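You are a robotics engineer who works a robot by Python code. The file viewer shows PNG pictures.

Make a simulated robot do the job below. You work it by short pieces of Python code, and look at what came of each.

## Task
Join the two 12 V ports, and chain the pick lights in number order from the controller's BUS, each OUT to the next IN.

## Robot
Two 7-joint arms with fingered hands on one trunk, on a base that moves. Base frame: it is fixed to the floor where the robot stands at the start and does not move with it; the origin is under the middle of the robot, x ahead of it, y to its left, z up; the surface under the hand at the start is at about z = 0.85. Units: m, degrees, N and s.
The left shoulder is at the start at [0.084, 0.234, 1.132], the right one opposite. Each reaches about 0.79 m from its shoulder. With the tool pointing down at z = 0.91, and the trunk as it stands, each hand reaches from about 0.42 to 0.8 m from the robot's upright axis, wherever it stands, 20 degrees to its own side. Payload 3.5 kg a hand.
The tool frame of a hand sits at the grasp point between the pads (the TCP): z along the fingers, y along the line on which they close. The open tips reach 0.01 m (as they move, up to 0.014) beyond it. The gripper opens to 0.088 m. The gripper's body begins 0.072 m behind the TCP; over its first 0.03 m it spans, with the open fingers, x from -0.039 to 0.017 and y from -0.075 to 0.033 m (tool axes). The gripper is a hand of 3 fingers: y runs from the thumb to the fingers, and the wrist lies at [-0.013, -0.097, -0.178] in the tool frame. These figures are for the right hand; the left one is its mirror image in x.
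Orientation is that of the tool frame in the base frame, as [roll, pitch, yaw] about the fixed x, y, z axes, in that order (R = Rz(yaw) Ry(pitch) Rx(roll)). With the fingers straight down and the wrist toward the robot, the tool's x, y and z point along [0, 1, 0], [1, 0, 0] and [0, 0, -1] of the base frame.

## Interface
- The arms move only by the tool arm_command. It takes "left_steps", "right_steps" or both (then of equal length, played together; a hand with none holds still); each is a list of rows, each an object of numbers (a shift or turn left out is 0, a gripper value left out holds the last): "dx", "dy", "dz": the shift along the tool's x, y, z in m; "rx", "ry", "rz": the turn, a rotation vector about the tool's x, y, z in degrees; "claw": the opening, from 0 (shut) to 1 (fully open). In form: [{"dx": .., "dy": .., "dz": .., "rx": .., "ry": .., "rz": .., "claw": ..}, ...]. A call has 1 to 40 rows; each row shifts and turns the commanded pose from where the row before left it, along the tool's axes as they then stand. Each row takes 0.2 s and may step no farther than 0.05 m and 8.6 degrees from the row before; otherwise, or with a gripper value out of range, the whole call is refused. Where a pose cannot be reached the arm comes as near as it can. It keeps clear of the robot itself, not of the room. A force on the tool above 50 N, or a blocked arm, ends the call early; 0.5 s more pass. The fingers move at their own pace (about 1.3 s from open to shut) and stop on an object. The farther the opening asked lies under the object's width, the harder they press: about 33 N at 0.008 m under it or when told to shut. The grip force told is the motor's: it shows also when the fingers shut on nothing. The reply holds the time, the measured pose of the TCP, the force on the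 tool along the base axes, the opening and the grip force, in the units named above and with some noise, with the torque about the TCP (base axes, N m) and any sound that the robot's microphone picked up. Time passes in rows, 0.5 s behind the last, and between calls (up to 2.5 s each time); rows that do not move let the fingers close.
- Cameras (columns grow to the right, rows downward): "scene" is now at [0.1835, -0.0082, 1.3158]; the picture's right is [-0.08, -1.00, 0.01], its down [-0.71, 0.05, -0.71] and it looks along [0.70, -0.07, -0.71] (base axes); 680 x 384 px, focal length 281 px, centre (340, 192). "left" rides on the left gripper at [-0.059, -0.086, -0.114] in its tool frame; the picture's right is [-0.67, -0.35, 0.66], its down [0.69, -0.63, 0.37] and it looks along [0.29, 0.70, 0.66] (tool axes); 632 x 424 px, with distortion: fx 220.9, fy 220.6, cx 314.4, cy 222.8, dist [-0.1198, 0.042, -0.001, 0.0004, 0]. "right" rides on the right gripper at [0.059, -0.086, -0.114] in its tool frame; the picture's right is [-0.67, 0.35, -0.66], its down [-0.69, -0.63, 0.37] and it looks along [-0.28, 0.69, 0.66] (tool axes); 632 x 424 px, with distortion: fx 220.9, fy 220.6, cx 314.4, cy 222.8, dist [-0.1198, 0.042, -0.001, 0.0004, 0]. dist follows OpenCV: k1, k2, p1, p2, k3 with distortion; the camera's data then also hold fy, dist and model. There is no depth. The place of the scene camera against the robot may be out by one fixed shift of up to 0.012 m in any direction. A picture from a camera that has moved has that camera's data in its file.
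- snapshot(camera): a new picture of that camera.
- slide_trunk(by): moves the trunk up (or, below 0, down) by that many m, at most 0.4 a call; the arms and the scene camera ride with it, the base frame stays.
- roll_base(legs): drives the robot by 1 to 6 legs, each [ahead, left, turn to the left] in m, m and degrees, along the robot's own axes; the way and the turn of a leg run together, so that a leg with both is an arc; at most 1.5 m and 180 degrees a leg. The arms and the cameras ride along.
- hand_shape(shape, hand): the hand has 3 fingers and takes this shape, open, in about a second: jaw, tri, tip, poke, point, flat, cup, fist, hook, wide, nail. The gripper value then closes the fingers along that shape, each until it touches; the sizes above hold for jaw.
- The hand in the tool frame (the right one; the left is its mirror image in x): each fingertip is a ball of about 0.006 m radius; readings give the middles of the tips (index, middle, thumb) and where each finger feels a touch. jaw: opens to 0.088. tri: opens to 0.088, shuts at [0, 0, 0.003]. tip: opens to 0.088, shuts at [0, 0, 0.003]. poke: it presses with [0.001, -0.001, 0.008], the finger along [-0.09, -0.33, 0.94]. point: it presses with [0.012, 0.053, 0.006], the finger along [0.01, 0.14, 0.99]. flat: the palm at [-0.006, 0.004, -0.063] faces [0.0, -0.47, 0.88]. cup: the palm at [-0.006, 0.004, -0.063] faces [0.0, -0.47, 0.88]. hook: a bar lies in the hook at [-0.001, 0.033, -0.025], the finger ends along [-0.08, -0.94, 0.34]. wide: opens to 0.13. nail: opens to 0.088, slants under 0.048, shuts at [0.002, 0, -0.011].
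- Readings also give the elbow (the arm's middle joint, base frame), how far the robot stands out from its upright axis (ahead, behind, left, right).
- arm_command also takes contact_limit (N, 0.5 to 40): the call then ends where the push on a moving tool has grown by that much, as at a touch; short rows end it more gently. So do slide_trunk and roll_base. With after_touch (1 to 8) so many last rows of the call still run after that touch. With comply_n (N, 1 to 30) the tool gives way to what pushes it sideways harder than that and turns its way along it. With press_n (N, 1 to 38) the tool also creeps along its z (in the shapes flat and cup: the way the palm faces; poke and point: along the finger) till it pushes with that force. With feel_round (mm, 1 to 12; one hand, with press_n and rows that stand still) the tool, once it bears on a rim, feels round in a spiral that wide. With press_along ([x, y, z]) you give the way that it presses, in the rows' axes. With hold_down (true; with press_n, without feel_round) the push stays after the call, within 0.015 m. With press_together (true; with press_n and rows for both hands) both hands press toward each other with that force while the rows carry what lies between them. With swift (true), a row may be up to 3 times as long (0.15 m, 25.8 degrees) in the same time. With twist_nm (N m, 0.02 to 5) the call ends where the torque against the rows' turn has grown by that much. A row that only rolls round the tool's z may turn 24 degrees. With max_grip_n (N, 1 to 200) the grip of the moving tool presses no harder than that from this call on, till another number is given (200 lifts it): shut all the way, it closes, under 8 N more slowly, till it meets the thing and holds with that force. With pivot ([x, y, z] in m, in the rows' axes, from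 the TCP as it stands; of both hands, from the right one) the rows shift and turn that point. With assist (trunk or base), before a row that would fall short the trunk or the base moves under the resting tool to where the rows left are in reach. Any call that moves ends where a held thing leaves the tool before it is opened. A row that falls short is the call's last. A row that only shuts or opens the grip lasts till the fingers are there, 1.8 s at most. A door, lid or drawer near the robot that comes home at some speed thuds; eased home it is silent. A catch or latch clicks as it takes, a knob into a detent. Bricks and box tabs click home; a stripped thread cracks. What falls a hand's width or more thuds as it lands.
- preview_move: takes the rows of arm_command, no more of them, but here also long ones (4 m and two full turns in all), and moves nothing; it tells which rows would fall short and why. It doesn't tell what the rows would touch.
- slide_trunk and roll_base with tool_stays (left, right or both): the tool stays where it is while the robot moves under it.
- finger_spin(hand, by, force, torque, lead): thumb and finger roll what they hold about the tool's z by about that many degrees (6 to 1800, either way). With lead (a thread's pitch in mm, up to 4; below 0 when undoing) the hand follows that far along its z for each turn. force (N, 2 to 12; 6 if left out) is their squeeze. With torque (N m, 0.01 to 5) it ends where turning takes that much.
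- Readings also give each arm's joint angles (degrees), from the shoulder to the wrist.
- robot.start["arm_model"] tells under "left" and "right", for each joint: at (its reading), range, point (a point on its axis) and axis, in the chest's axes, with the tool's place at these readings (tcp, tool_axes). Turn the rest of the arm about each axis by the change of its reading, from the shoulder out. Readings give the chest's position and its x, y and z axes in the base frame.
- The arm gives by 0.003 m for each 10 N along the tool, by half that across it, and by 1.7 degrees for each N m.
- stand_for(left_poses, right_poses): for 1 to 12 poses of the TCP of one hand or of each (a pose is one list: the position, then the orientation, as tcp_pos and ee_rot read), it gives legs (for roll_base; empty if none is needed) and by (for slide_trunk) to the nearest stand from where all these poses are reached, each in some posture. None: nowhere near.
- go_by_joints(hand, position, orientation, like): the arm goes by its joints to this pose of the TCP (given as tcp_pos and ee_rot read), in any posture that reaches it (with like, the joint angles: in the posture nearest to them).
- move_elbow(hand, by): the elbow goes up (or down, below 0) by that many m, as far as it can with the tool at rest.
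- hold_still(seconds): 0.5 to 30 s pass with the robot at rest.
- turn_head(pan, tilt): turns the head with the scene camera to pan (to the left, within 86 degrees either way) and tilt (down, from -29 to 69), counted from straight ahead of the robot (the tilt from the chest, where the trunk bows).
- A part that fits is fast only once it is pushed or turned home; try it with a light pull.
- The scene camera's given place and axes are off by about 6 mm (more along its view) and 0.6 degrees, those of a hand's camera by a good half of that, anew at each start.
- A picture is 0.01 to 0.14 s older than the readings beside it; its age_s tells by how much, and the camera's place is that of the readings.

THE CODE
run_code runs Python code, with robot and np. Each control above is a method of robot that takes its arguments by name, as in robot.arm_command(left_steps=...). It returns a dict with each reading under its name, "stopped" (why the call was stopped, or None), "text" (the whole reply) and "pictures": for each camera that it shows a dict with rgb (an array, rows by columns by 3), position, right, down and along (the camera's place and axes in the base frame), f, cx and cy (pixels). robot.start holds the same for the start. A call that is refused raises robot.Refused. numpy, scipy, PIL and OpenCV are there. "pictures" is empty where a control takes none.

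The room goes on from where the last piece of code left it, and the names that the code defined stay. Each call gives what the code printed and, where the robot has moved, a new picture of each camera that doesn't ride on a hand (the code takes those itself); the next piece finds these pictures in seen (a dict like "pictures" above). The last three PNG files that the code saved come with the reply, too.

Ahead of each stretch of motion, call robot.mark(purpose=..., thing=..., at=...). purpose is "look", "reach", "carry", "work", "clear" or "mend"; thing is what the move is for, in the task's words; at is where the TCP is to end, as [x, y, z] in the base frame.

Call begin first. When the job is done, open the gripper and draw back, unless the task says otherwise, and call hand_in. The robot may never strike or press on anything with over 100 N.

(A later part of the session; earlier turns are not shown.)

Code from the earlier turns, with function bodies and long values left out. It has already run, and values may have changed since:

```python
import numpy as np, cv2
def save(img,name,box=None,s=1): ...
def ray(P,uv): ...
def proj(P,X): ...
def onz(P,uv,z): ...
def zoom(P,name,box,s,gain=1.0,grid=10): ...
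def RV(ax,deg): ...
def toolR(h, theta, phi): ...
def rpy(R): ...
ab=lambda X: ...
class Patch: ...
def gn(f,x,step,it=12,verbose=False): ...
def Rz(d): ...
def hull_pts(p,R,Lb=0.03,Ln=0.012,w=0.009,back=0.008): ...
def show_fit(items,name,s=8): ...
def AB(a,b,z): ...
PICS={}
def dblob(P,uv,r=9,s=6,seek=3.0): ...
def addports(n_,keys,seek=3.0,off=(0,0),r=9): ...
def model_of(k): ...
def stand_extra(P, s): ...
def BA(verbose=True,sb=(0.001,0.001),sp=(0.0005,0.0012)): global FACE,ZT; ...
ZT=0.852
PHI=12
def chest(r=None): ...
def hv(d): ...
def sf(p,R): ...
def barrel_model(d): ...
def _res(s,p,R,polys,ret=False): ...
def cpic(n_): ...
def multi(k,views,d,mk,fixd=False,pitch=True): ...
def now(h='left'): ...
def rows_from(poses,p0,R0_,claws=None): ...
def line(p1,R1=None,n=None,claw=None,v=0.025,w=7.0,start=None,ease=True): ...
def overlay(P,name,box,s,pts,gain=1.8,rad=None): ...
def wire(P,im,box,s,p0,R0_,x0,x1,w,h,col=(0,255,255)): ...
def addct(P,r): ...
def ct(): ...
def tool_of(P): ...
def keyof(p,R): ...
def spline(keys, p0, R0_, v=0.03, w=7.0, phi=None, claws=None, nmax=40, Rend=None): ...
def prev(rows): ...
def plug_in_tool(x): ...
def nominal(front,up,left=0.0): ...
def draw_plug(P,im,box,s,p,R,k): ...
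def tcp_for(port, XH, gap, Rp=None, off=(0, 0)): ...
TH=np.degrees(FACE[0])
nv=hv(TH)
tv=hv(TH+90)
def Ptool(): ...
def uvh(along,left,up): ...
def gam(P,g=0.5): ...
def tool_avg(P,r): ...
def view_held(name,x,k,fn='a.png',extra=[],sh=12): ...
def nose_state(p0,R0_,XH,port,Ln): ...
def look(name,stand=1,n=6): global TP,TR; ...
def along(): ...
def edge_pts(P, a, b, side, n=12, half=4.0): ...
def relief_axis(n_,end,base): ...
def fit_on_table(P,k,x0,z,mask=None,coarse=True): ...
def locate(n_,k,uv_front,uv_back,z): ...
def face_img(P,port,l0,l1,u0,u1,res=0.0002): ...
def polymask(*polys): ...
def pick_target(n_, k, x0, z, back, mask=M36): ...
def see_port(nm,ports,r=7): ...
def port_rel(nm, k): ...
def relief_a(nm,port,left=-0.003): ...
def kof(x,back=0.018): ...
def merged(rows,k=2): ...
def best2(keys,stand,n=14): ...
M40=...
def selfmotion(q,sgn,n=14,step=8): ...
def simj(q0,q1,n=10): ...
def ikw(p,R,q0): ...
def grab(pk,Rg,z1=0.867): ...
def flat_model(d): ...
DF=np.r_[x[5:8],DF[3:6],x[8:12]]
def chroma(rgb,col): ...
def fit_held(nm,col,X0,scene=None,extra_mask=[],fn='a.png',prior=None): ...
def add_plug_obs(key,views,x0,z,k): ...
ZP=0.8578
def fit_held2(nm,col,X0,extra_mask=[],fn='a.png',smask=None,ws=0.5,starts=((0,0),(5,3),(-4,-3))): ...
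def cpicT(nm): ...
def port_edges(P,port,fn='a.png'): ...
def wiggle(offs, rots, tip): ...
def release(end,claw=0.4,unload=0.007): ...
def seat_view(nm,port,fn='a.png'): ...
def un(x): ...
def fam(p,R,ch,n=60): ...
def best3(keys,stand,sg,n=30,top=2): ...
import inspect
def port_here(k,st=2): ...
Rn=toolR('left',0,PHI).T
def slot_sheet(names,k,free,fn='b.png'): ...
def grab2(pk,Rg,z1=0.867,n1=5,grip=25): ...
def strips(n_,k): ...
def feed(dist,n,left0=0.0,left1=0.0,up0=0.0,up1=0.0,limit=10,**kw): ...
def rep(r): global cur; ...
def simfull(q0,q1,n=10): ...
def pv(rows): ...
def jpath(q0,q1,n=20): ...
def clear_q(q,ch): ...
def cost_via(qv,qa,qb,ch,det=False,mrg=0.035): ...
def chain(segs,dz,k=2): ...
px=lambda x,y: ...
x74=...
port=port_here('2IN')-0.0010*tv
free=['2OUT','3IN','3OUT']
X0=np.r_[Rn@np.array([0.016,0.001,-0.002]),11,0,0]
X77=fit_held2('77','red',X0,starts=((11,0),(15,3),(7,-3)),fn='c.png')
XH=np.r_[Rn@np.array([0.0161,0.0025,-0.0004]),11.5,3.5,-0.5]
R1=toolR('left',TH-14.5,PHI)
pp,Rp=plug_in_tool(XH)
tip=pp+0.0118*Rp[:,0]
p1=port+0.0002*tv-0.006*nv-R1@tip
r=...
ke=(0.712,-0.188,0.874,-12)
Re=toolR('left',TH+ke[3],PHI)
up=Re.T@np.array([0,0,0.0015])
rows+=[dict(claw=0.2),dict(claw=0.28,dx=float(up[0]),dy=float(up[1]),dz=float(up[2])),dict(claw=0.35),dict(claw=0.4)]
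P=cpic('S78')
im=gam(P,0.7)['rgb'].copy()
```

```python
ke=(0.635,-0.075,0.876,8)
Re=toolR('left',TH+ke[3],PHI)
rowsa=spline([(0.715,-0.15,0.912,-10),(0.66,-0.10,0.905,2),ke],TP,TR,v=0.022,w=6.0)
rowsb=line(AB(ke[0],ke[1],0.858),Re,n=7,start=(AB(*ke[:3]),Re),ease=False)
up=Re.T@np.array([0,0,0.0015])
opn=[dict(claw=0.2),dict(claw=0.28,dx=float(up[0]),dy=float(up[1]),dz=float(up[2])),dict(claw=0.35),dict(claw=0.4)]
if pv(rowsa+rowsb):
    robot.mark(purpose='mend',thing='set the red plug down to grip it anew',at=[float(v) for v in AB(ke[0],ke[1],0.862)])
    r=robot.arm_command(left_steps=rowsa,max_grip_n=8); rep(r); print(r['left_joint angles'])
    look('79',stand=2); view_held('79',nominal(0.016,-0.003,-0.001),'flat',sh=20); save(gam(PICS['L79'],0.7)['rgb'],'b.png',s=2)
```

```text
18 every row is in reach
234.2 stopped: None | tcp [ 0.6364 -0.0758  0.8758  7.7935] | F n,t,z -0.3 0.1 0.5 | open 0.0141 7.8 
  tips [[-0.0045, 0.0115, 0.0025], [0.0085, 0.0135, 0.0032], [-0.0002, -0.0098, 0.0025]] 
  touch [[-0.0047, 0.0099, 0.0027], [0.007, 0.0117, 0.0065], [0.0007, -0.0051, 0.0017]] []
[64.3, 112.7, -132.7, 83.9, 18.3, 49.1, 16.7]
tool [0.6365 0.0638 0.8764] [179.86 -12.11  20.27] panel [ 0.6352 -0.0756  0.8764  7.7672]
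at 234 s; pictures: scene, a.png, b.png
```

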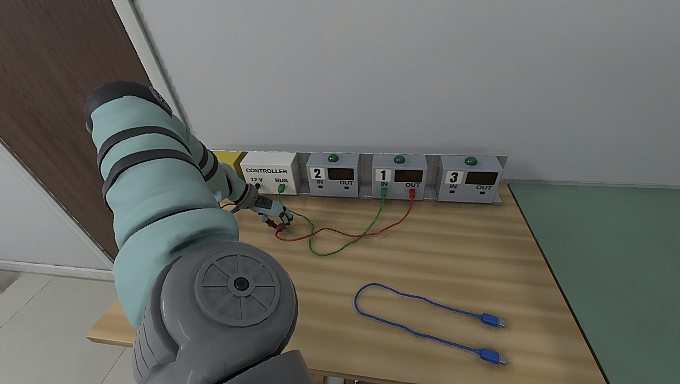

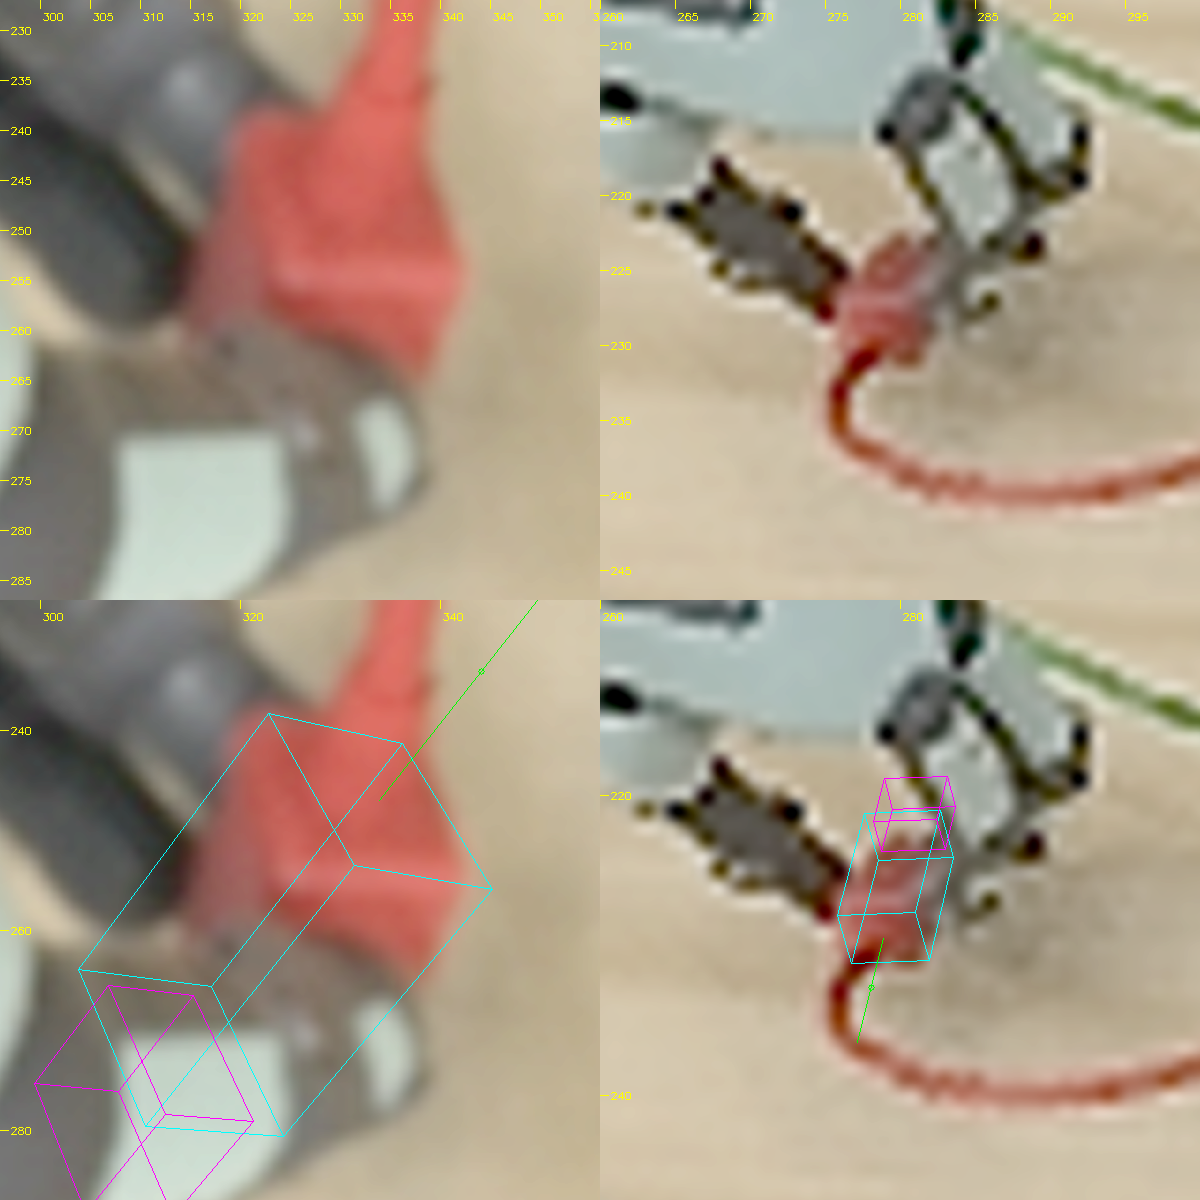

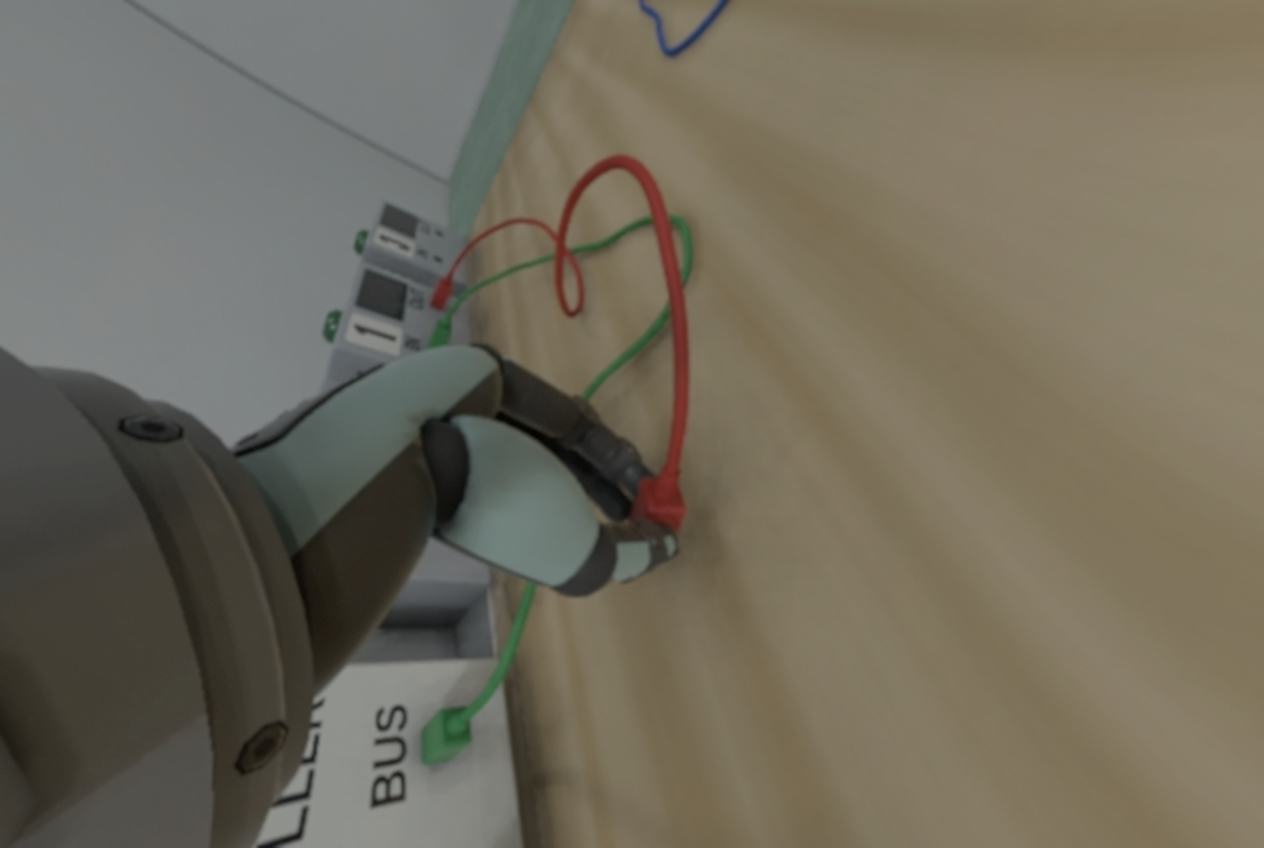

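```python
rowsb=line(np.r_[TP[:2],0.858],TR,n=10,start=(TP,TR),ease=False)
r=robot.arm_command(left_steps=rowsb+opn,contact_limit=7,after_touch=4,max_grip_n=4); rep(r)
look('80',stand=2); view_held('80',nominal(0.016,-0.004,-0.001),'flat',sh=20); save(gam(PICS['L80'],0.7)['rgb'],'b.png',s=2)
```

```text
238.3 stopped: None | tcp [ 0.6363 -0.0766  0.8615  7.7935] | F n,t,z -1.0 0.2 0.1 | open 0.0341 0.1 
  tips [[-0.0049, 0.0227, 0.0034], [0.0087, 0.0231, 0.0026], [0.0004, -0.0241, 0.0025]] 
  touch None ['a touch in row 11; it went on from row 12']
tool [0.6378 0.0636 0.8623] [179.9  -12.06  20.31] panel [ 0.6365 -0.076   0.8623  7.7998]
at 238 s; pictures: scene, a.png, b.png
```

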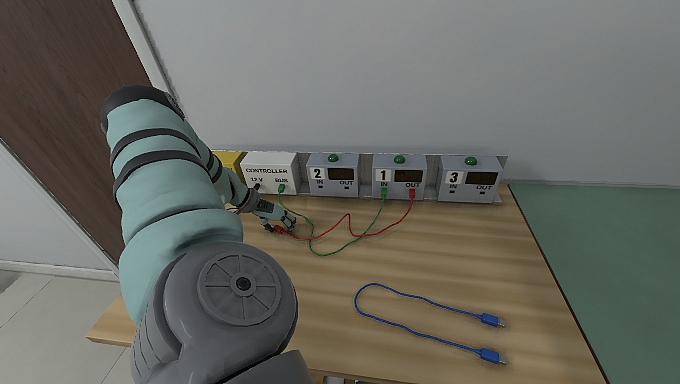

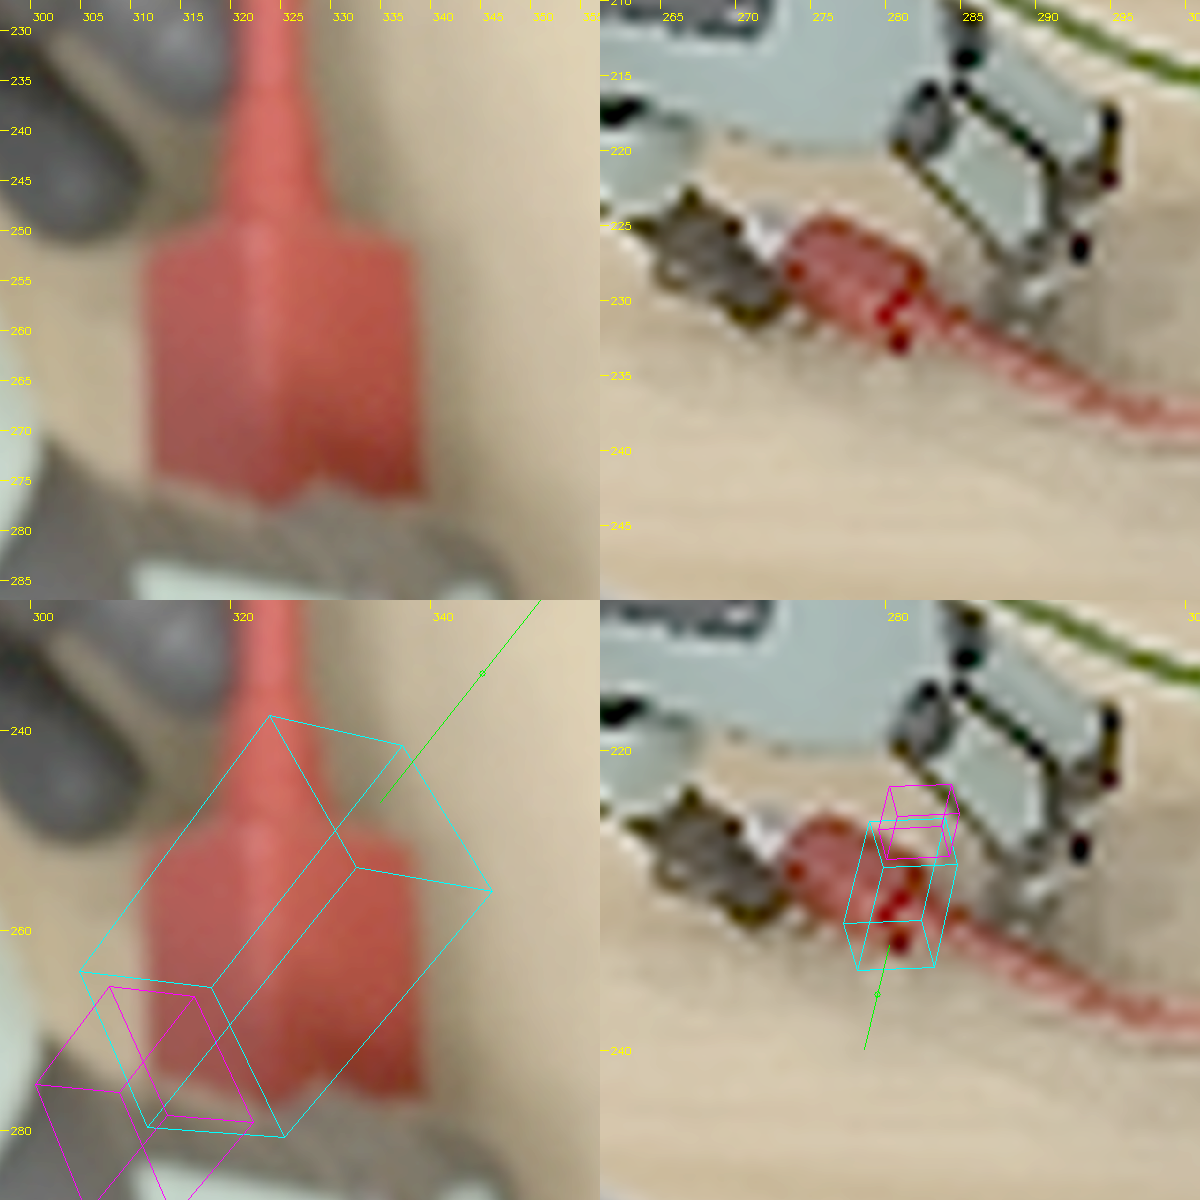

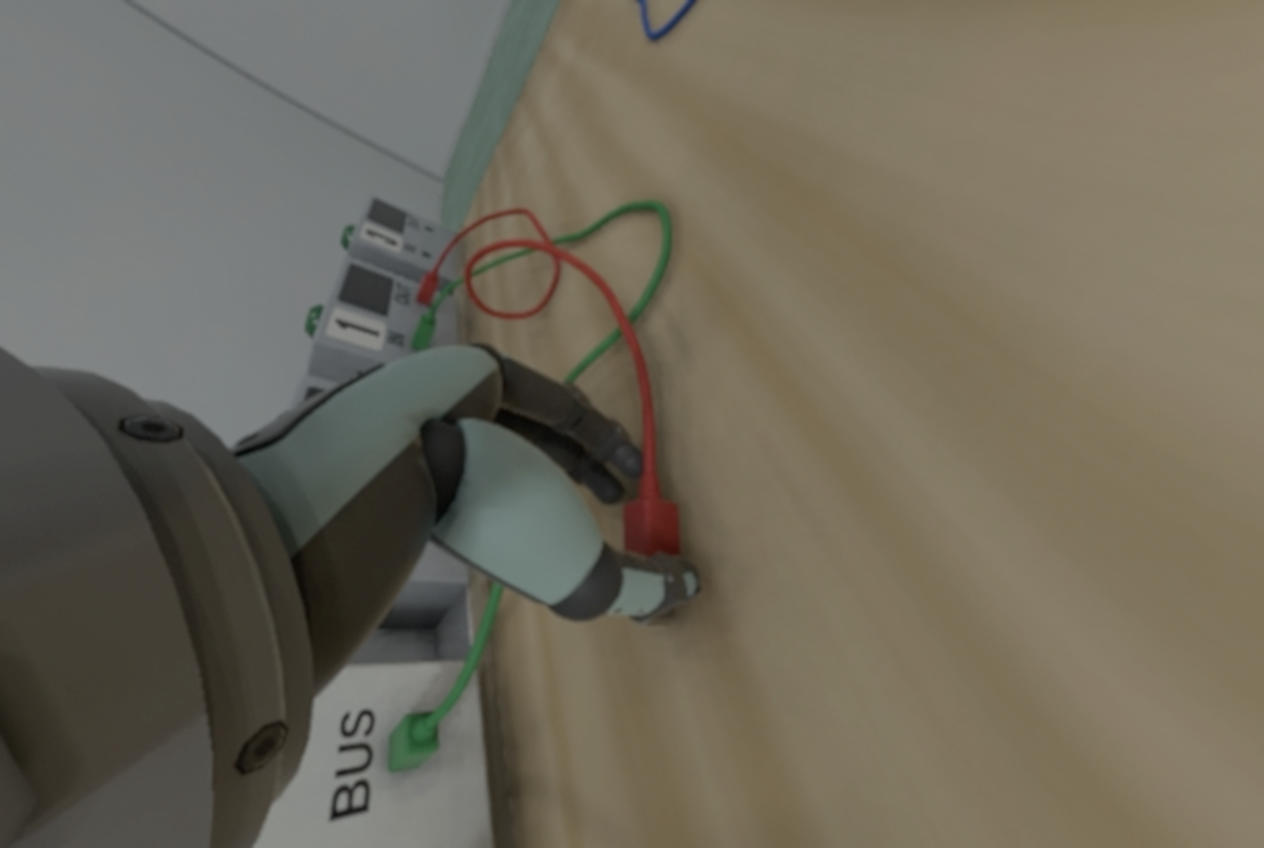

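```python
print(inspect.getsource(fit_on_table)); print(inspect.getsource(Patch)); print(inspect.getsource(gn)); print(DF)
look('81',stand=2,n=8)
P=cpicT('81'); save(np.clip(zoom(gam(P,0.7),None,(295,215,365,315),9,1.3),0,255),'a.png'); save(gam(PICS['S81'],0.7)['rgb'],'b.png',box=(250,170,430,270),s=8)
```

```text
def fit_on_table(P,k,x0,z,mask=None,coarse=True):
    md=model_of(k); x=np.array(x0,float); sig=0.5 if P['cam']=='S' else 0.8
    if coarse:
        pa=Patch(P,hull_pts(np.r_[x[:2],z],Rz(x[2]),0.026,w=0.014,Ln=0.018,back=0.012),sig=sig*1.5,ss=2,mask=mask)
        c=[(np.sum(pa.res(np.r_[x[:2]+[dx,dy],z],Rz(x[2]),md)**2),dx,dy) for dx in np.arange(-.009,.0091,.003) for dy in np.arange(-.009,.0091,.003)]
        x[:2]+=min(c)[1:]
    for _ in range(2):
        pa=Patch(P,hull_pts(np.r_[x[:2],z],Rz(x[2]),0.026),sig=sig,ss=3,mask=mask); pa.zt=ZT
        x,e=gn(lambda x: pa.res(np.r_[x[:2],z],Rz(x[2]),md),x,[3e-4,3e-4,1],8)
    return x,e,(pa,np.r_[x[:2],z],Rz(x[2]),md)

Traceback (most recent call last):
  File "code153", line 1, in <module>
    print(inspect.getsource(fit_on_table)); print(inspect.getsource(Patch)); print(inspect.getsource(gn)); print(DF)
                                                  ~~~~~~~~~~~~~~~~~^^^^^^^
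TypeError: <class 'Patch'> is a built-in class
at 238 s; pictures: none, as the robot has not moved
```

```python
print(DF)
look('81',stand=2,n=8)
P=cpicT('81'); save(np.clip(zoom(gam(P,0.7),None,(295,215,365,315),9,1.3),0,255),'a.png'); save(gam(PICS['S81'],0.7)['rgb'],'b.png',box=(250,170,430,270),s=8)
```

```text
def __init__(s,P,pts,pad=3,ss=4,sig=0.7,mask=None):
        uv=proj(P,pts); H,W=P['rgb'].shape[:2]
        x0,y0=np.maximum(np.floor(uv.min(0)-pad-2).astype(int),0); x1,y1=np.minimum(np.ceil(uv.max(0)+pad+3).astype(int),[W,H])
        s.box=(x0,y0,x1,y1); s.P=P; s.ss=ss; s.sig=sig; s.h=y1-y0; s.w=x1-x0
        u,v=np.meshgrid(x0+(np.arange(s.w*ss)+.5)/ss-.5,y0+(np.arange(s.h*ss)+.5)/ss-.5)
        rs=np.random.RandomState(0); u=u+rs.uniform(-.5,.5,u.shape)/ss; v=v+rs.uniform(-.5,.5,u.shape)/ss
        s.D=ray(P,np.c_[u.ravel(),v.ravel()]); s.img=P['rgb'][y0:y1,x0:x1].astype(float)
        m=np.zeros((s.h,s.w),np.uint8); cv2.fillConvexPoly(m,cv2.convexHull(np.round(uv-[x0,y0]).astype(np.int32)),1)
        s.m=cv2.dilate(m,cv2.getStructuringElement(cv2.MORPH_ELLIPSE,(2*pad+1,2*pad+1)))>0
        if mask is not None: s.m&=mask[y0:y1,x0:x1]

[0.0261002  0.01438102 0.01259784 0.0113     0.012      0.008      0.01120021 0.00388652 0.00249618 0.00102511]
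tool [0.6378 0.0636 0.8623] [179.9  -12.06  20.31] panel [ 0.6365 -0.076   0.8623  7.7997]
at 238 s; pictures: a.png, b.png
```

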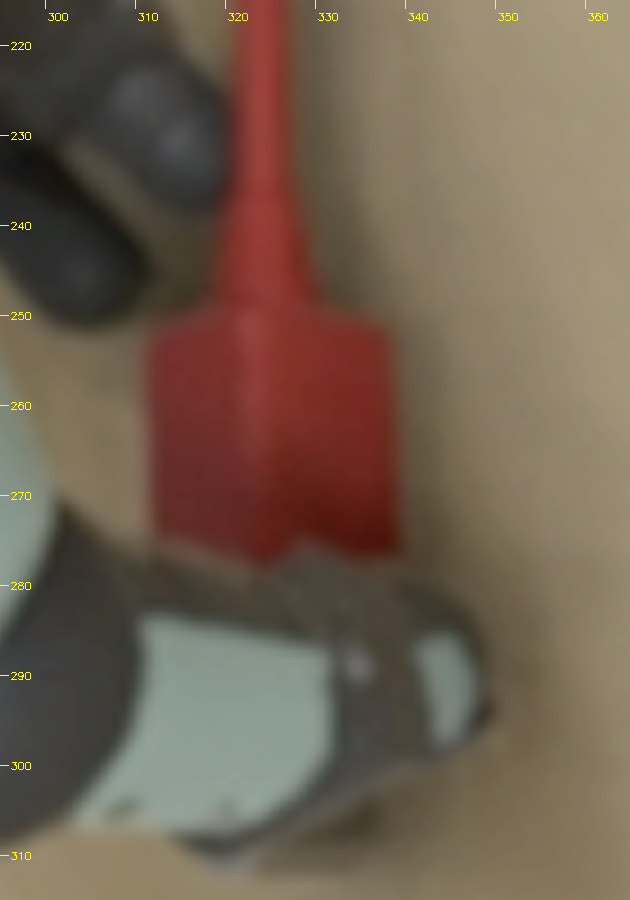

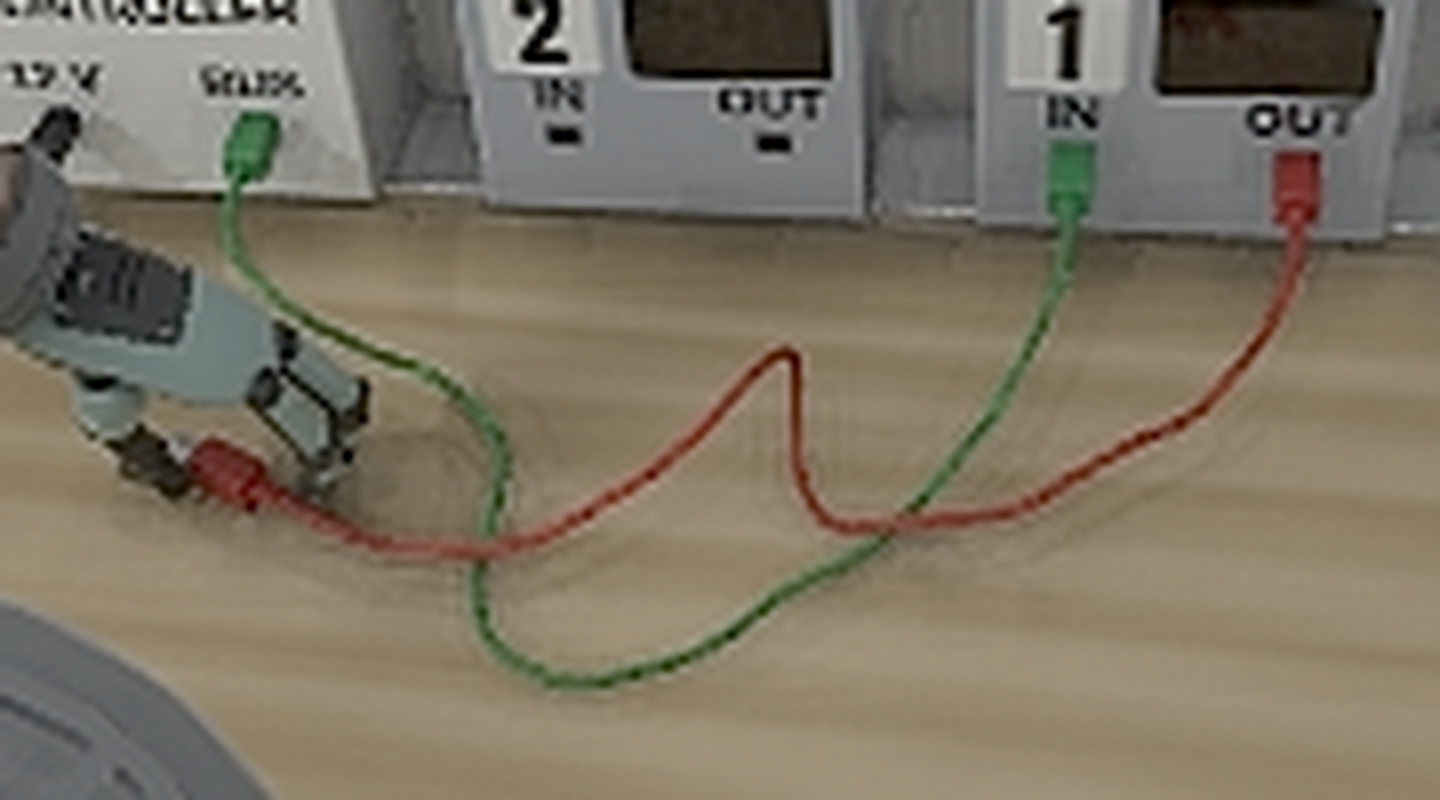

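```python
P=cpicT('81'); PS=cpic('S81'); md=flat_model(DF)
mk=np.ones((424,632),np.uint8)
cv2.fillPoly(mk,[np.array([[290,265],[312,274],[322,277],[328,273],[338,276],[352,285],[355,330],[290,330]])],0)
cv2.fillPoly(mk,[np.array([[290,215],[321,220],[321,238],[313,242],[311,250],[290,255]])],0); mk=mk>0
f=onz(PS,(274.3,227.0),ZP); b=onz(PS,(281.2,230.2),ZP); hd0=np.degrees(np.arctan2(*(f-b)[1::-1])); print(ab(f),hd0-TH)
res=[]
for roll in (0,30,60,90,120,150):
    x=np.r_[f[:2],0.859,hd0,0,roll]
    def pose(x): return x[:3],Rz(x[3])@RV([0,1,0],-x[4])@RV([1,0,0],x[5])
    for _ in range(2):
        pa=Patch(P,hull_pts(*pose(x),0.026),sig=0.8,ss=3,mask=mk); pa.zt=ZT
        ps=Patch(PS,hull_pts(*pose(x),0.026,w=0.007),pad=1,sig=0.5,ss=5)
        x,e=gn(lambda x: np.r_[pa.res(*pose(x),md),0.3*ps.res(*pose(x),md),(x[2]-0.859)/0.002*10,x[4]/5*10],x,[3e-4]*3+[1,1,2],10)
    print(roll,ab(x[:3]),round(x[3]-TH,1),x[4:].round(1),round(e,3)); res.append((e,x,pa,ps))
res.sort(key=lambda o:o[0]); show_fit([(o[2],*pose(o[1]),md) for o in (res[0],res[-1])],'a.png',7)
```

```text
[ 0.6479 -0.0536  0.8578] 66.5703935862006
0 [ 0.653  -0.0536  0.8572] 57.6 [-4.9  2.4] 3.942
30 [ 0.6506 -0.0539  0.858 ] 44.9 [-16.6   3.2] 3.633
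60 [ 0.6555 -0.0553  0.8571] 54.1 [-4.8 49.5] 3.934
90 [ 0.6509 -0.053   0.8604] 45.4 [-13.1  50.3] 3.841
120 [ 0.6506 -0.0527  0.8601] 43.6 [-15.8 131.4] 3.632
150 [ 0.6545 -0.0542  0.8559] 52.6 [ -9.7 136.7] 3.663
at 238 s; pictures: a.png
```

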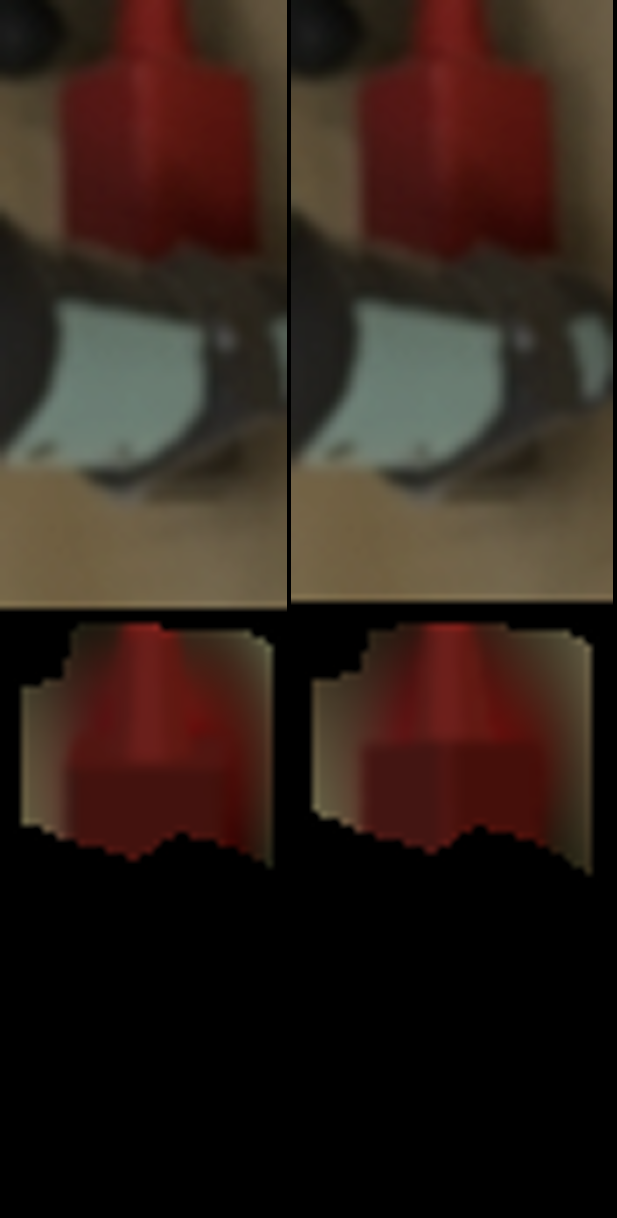

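```python
def rayof(P,uv): return ray(P,np.array([uv],float))[0]
def tri2(Pa,ua,Pb,ub):
    da,db=rayof(Pa,ua),rayof(Pb,ub); da/=np.linalg.norm(da); db/=np.linalg.norm(db)
    t=np.linalg.lstsq(np.c_[da,-db],Pb['position']-Pa['position'],rcond=None)[0]; A=Pa['position']+t[0]*da; B=Pb['position']+t[1]*db; return (A+B)/2,np.linalg.norm(A-B)
Xr,e=tri2(P,(324.3,251),PS,(281.0,230.3)); print(ab(Xr),e)
n1=np.cross(rayof(P,(324.3,251)),rayof(P,(325.3,275))); print('hand, level:',ab(onz(P,(324.3,251),ZP)),ab(onz(P,(325.3,275),ZP)),ab(onz(P,(324.3,251),0.862)))
Xb=onz(P,(324.3,251),ZP); d=onz(P,(325.3,275),ZP)-Xb; d/=np.linalg.norm(d); print(np.degrees(np.arctan2(d[1],d[0]))-TH)
res=[]
for roll in (0,20,-20,70,90,110):
    x=np.r_[Xb+0.026*d,np.degrees(np.arctan2(d[1],d[0])),0,roll]
    for _ in range(2):
        pa=Patch(P,hull_pts(*pose(x),0.026),sig=0.8,ss=3,mask=mk); pa.zt=None
        x,e=gn(lambda x: np.r_[pa.res(*pose(x),md),(x[2]-0.8585)/0.001*10,x[4]/3*10],x,[3e-4]*3+[1,1,2],10)
    print(roll,ab(x[:3]),round(x[3]-TH,1),x[4:].round(1),round(e,3)); res.append((e,x,pa))
show_fit([(o[2],*pose(o[1]),md) for o in (res[0],res[4])],'a.png',7)
```

```text
[ 0.6331 -0.0793  0.8624] 0.0001336930171199715
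hand, level: [ 0.6372 -0.0831  0.8578] [ 0.6443 -0.0675  0.8578] [ 0.6336 -0.0797  0.862 ]
65.7981678340725
0 [ 0.6469 -0.0569  0.8599] 41.6 [-18.6   2. ] 4.209
20 [ 0.6488 -0.0582  0.8584] 48.0 [-12.8   3.2] 4.345
-20 [ 0.6476 -0.058   0.8588] 37.7 [-21.7   0.2] 4.122
70 [ 0.6496 -0.0601  0.8567] 36.2 [-21.8  81.1] 4.2
90 [ 0.6484 -0.0594  0.8575] 34.9 [-23.5  83.1] 4.125
110 [ 0.649  -0.0588  0.8573] 41.8 [-18.7  84. ] 4.256
at 238 s; pictures: a.png
```

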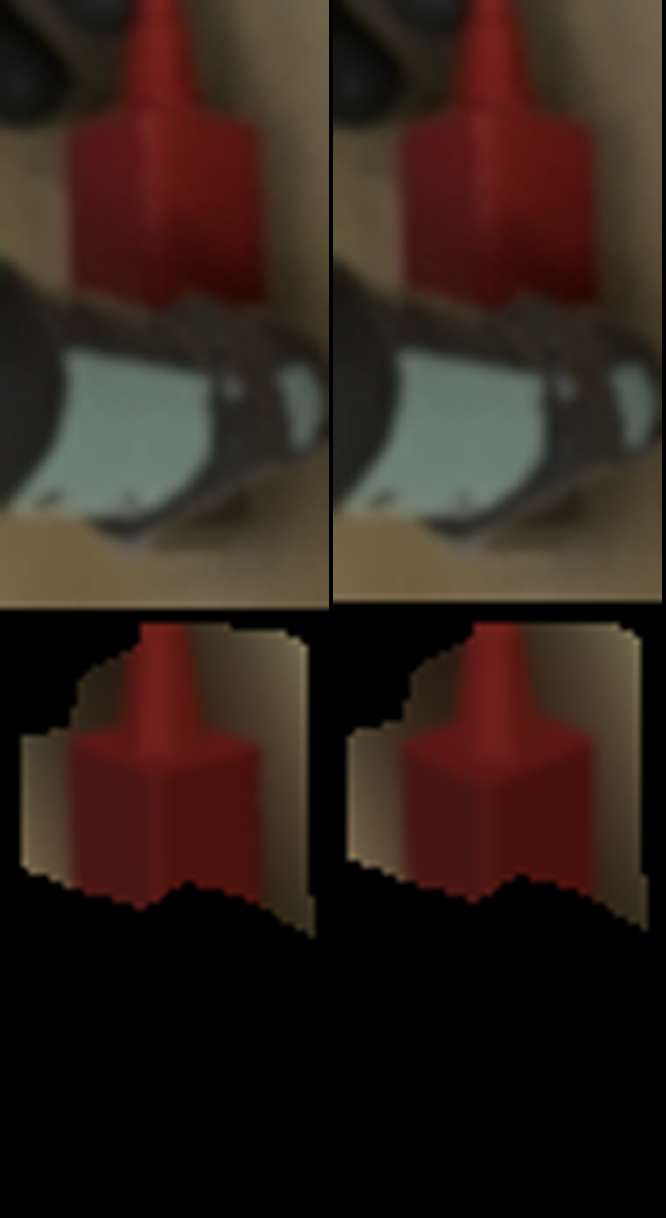

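```python
keys=[(0.636,-0.076,0.880,9),(0.640,-0.066,0.892,60)]
rows=spline(keys,TP,TR,v=0.015,w=7.0)
if pv(rows):
    robot.mark(purpose='reach',thing='red plug, fresh grip',at=[float(v) for v in AB(0.64,-0.066,0.858)])
    r=robot.arm_command(left_steps=rows); rep(r); print(r['left_joint angles'])
    look('82',stand=2,n=8)
    P=cpicT('82'); save(gam(P,0.7)['rgb'],'c.png',s=2); save(np.clip(zoom(gam(P,0.7),None,(310,225,400,320),8,1.3),0,255),'a.png'); save(gam(PICS['S82'],0.7)['rgb'],'b.png',box=(230,170,430,270),s=7)
```

```text
13 every row is in reach
241.4 stopped: None | tcp [ 0.6392 -0.0654  0.8908 59.7935] | F n,t,z 0.5 0.3 -0.4 | open 0.0345 0.1 
  tips [[-0.0049, 0.0227, 0.0034], [0.0087, 0.0231, 0.0026], [0.0004, -0.0241, 0.0025]] 
  touch None []
[53.9, 122.4, -115.8, 106.7, 130.3, 13.4, -35.3]
tool [0.6382 0.0746 0.8914] [179.91 -11.68  72.3 ] panel [ 0.6393 -0.0653  0.8914 59.7953]
at 241 s; pictures: scene, c.png, a.png, b.png
```

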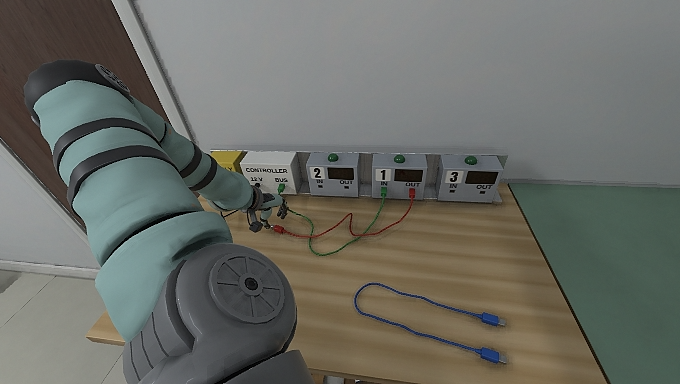

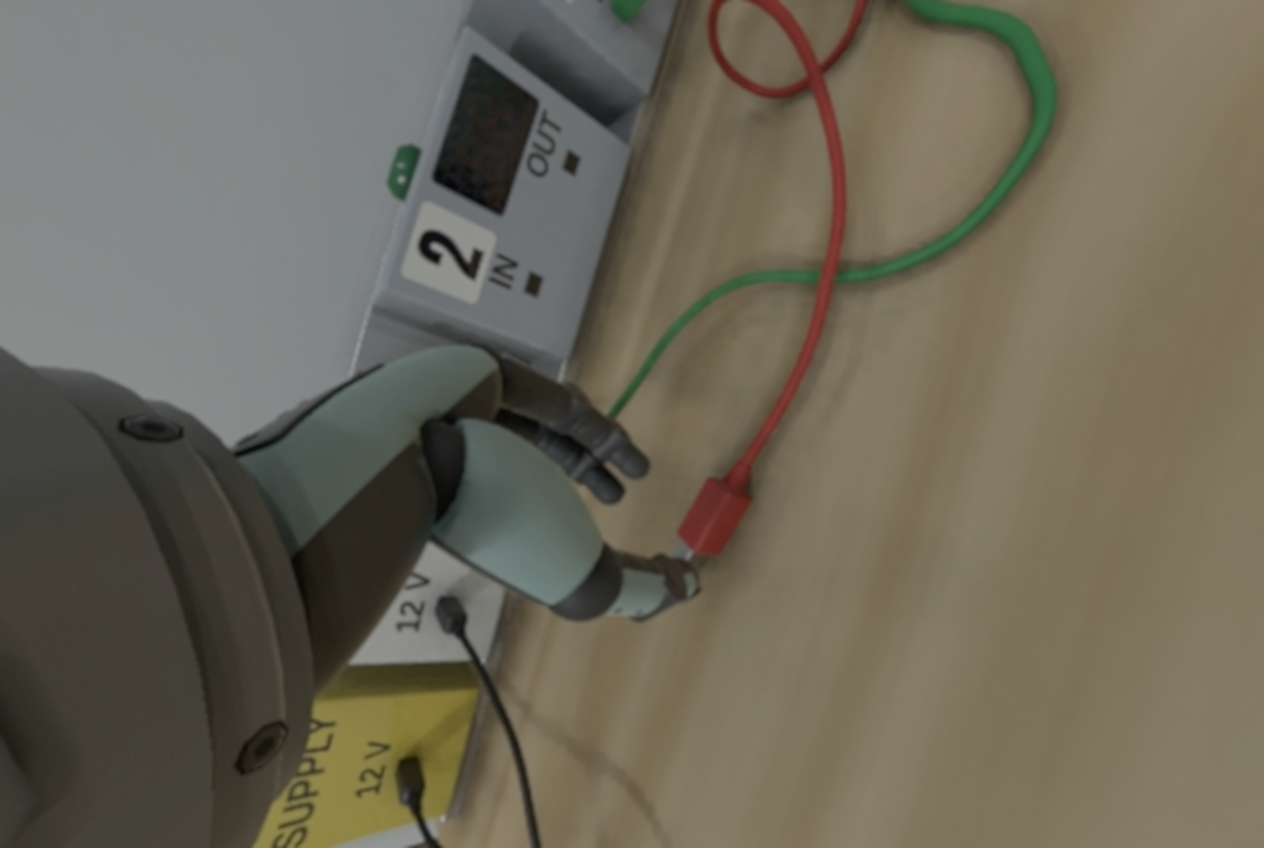

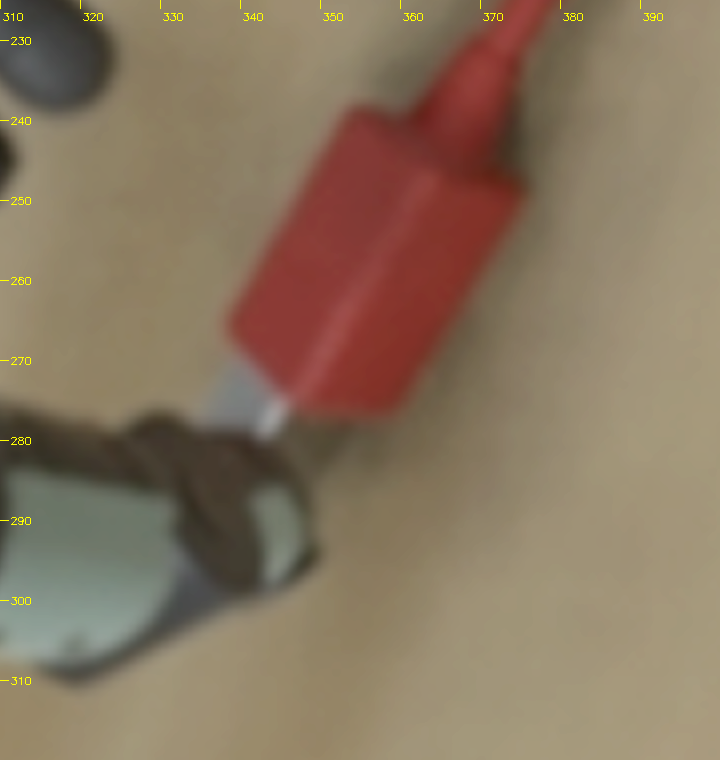

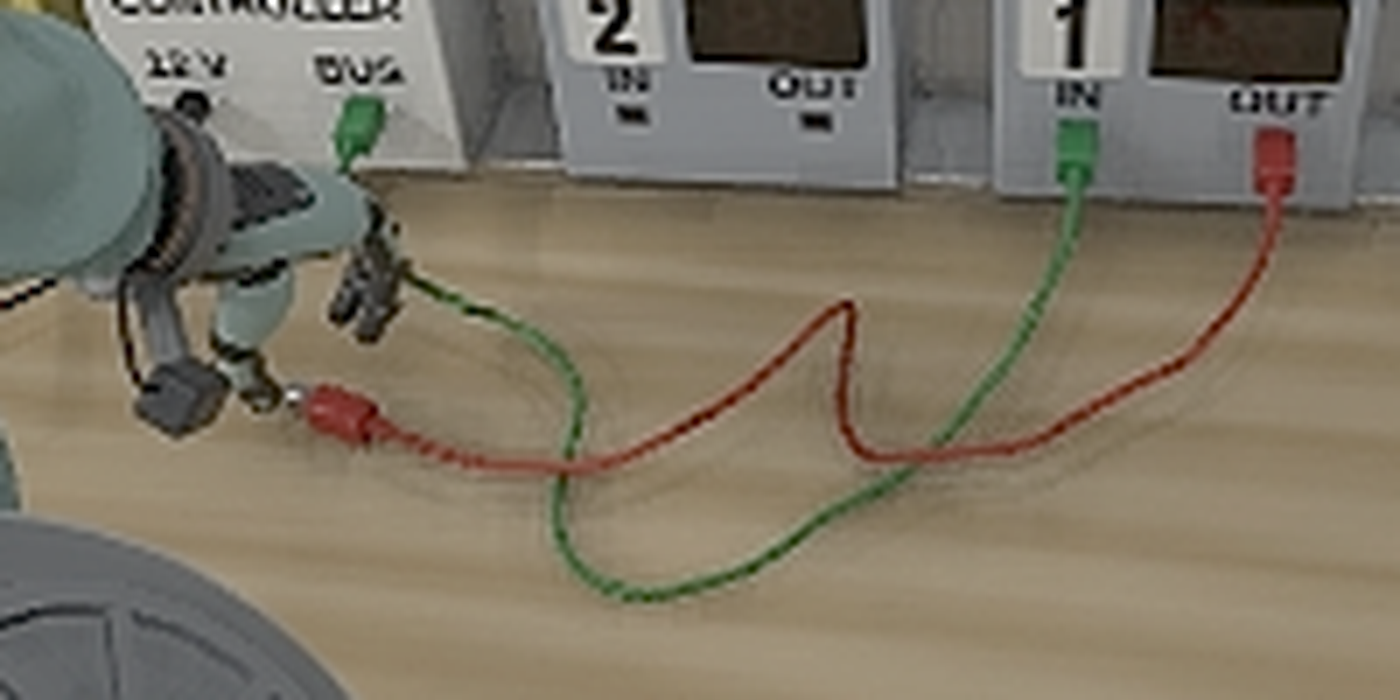

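```python
P=cpicT('82'); PS=cpic('S82'); res=[]
for roll,z in ((0,0.858),(90,0.859)):
    f=onz(P,(347.5,271),z); b=onz(P,(365,244),z); x=np.r_[f,np.degrees(np.arctan2(*(f-b)[1::-1])),0,roll]
    for _ in range(2):
        pa=Patch(P,hull_pts(*pose(x),0.026),sig=0.8,ss=3,mask=M40); pa.zt=ZT
        x,e=gn(lambda x: np.r_[pa.res(*pose(x),md),(x[2]-z)/0.001*10,x[4]/2*10],x,[3e-4]*3+[1,1,2],10)
    print(roll,ab(x[:3]),round(x[3]-TH,1),x[4:].round(1),round(e,3)); res.append((e,x,pa))
show_fit([(o[2],*pose(o[1]),md) for o in res],'a.png',7)
```

```text
0 [ 0.6429 -0.0569  0.8601] 72.5 [1.5 4.9] 2.889
90 [ 0.6404 -0.0579  0.8614] 69.3 [-2.7 86.6] 4.002
at 241 s; pictures: a.png
```

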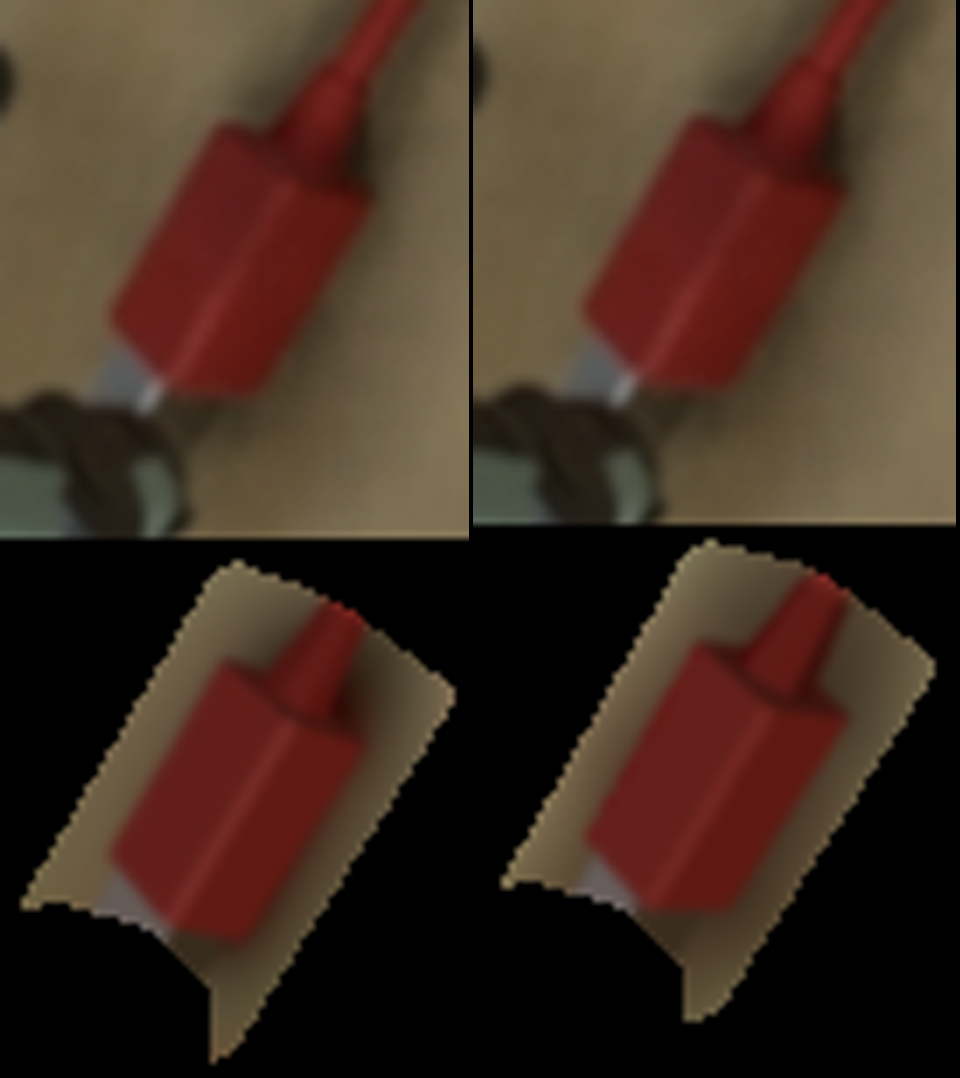

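```python
def fit_dims(nm,x0,label):
    P=cpicT(nm); Pc=dict(P); Pc['rgb']=np.repeat(chroma(P['rgb'],'red')[...,None],3,2); out=[]
    for W,H in ((0.0144,0.0126),(0.0126,0.0144)):
        x=np.r_[x0[:2],0.858,x0[2],0,0,W*1e3,H*1e3]
        def mdl(x): 
            d=np.array(DF); d[1],d[2]=x[6]*1e-3,x[7]*1e-3; m=flat_model(d); return [m[0],m[2],m[3]]
        pts=hull_pts(*pose(x),0.026,Ln=0.001,back=0.009,w=0.009)
        pa=Patch(Pc,pts,pad=3,sig=1.0,ss=4,mask=M40); pb=Patch(P,pts,pad=3,sig=0.8,ss=4,mask=M40); a0,b0,a1,b1=pb.box; ch_=chroma(P['rgb'],'red')[b0:b1,a0:a1]
        pb.m&=cv2.erode((ch_>0.45*np.percentile(ch_[pb.m],85)).astype(np.uint8),np.ones((3,3),np.uint8),iterations=2)>0
        for free_ in (0,1):
            def f(x): return np.r_[pa.res(*pose(x),mdl(x))/1.7,pb.res(*pose(x),mdl(x))*0.6,(x[2]-0.859)/0.002*5,x[4]/4*5,(x[6:]-[W*1e3,H*1e3])*(2 if free_ else 300)]
            x,e=gn(f,x,[3e-4]*3+[1,1,2,0.3,0.3],14); print(label,'free' if free_ else 'fix ',ab(x[:3]),round(x[3]-TH,1),'pitch,roll',x[4:6].round(1),'W,H',x[6:].round(1),round(e,3))
            if not free_: out.append((pa,*pose(x),mdl(x)))
    return out
o=fit_dims('82',res[0][1][[0,1,3]],'now'); show_fit(o,'a.png',7); o=fit_dims('74',x74,'flat')
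ims=[]
for nm,c in (('82',(355,260)),('74',(352,262)),('73',(372,313))): ims.append(np.clip(zoom(gam(cpicT(nm),0.7),None,(c[0]-30,c[1]-35,c[0]+30,c[1]+35),8,1.3),0,255))
save(np.hstack(ims),'b.png')
```

```text
now fix  [ 0.6395 -0.0578  0.8634] 71.1 pitch,roll [-0.4  5.2] W,H [14.4 12.6] 1.177
now free [ 0.6394 -0.0578  0.8632] 71.3 pitch,roll [-0.8 -0.9] W,H [12.9 14.7] 1.056
now fix  [ 0.6386 -0.0581  0.864 ] 70.4 pitch,roll [-2.1 -0.6] W,H [12.6 14.4] 1.078
now free [ 0.639  -0.058   0.8636] 70.8 pitch,roll [-1.4 -0.5] W,H [13.  14.6] 1.058
flat fix  [0.5018 0.0323 0.8609] 108.5 pitch,roll [-1.5 -0.4] W,H [14.4 12.6] 1.394
flat free [0.502  0.0332 0.8602] 109.1 pitch,roll [-0.7  1.5] W,H [15.1 12.5] 1.369
flat fix  [0.5014 0.0307 0.8617] 108.4 pitch,roll [-2.2 -4.8] W,H [12.6 14.4] 1.592
flat free [0.502  0.0331 0.86  ] 109.4 pitch,roll [-0.5  1. ] W,H [14.9 12.8] 1.372
at 241 s; pictures: a.png, b.png
```

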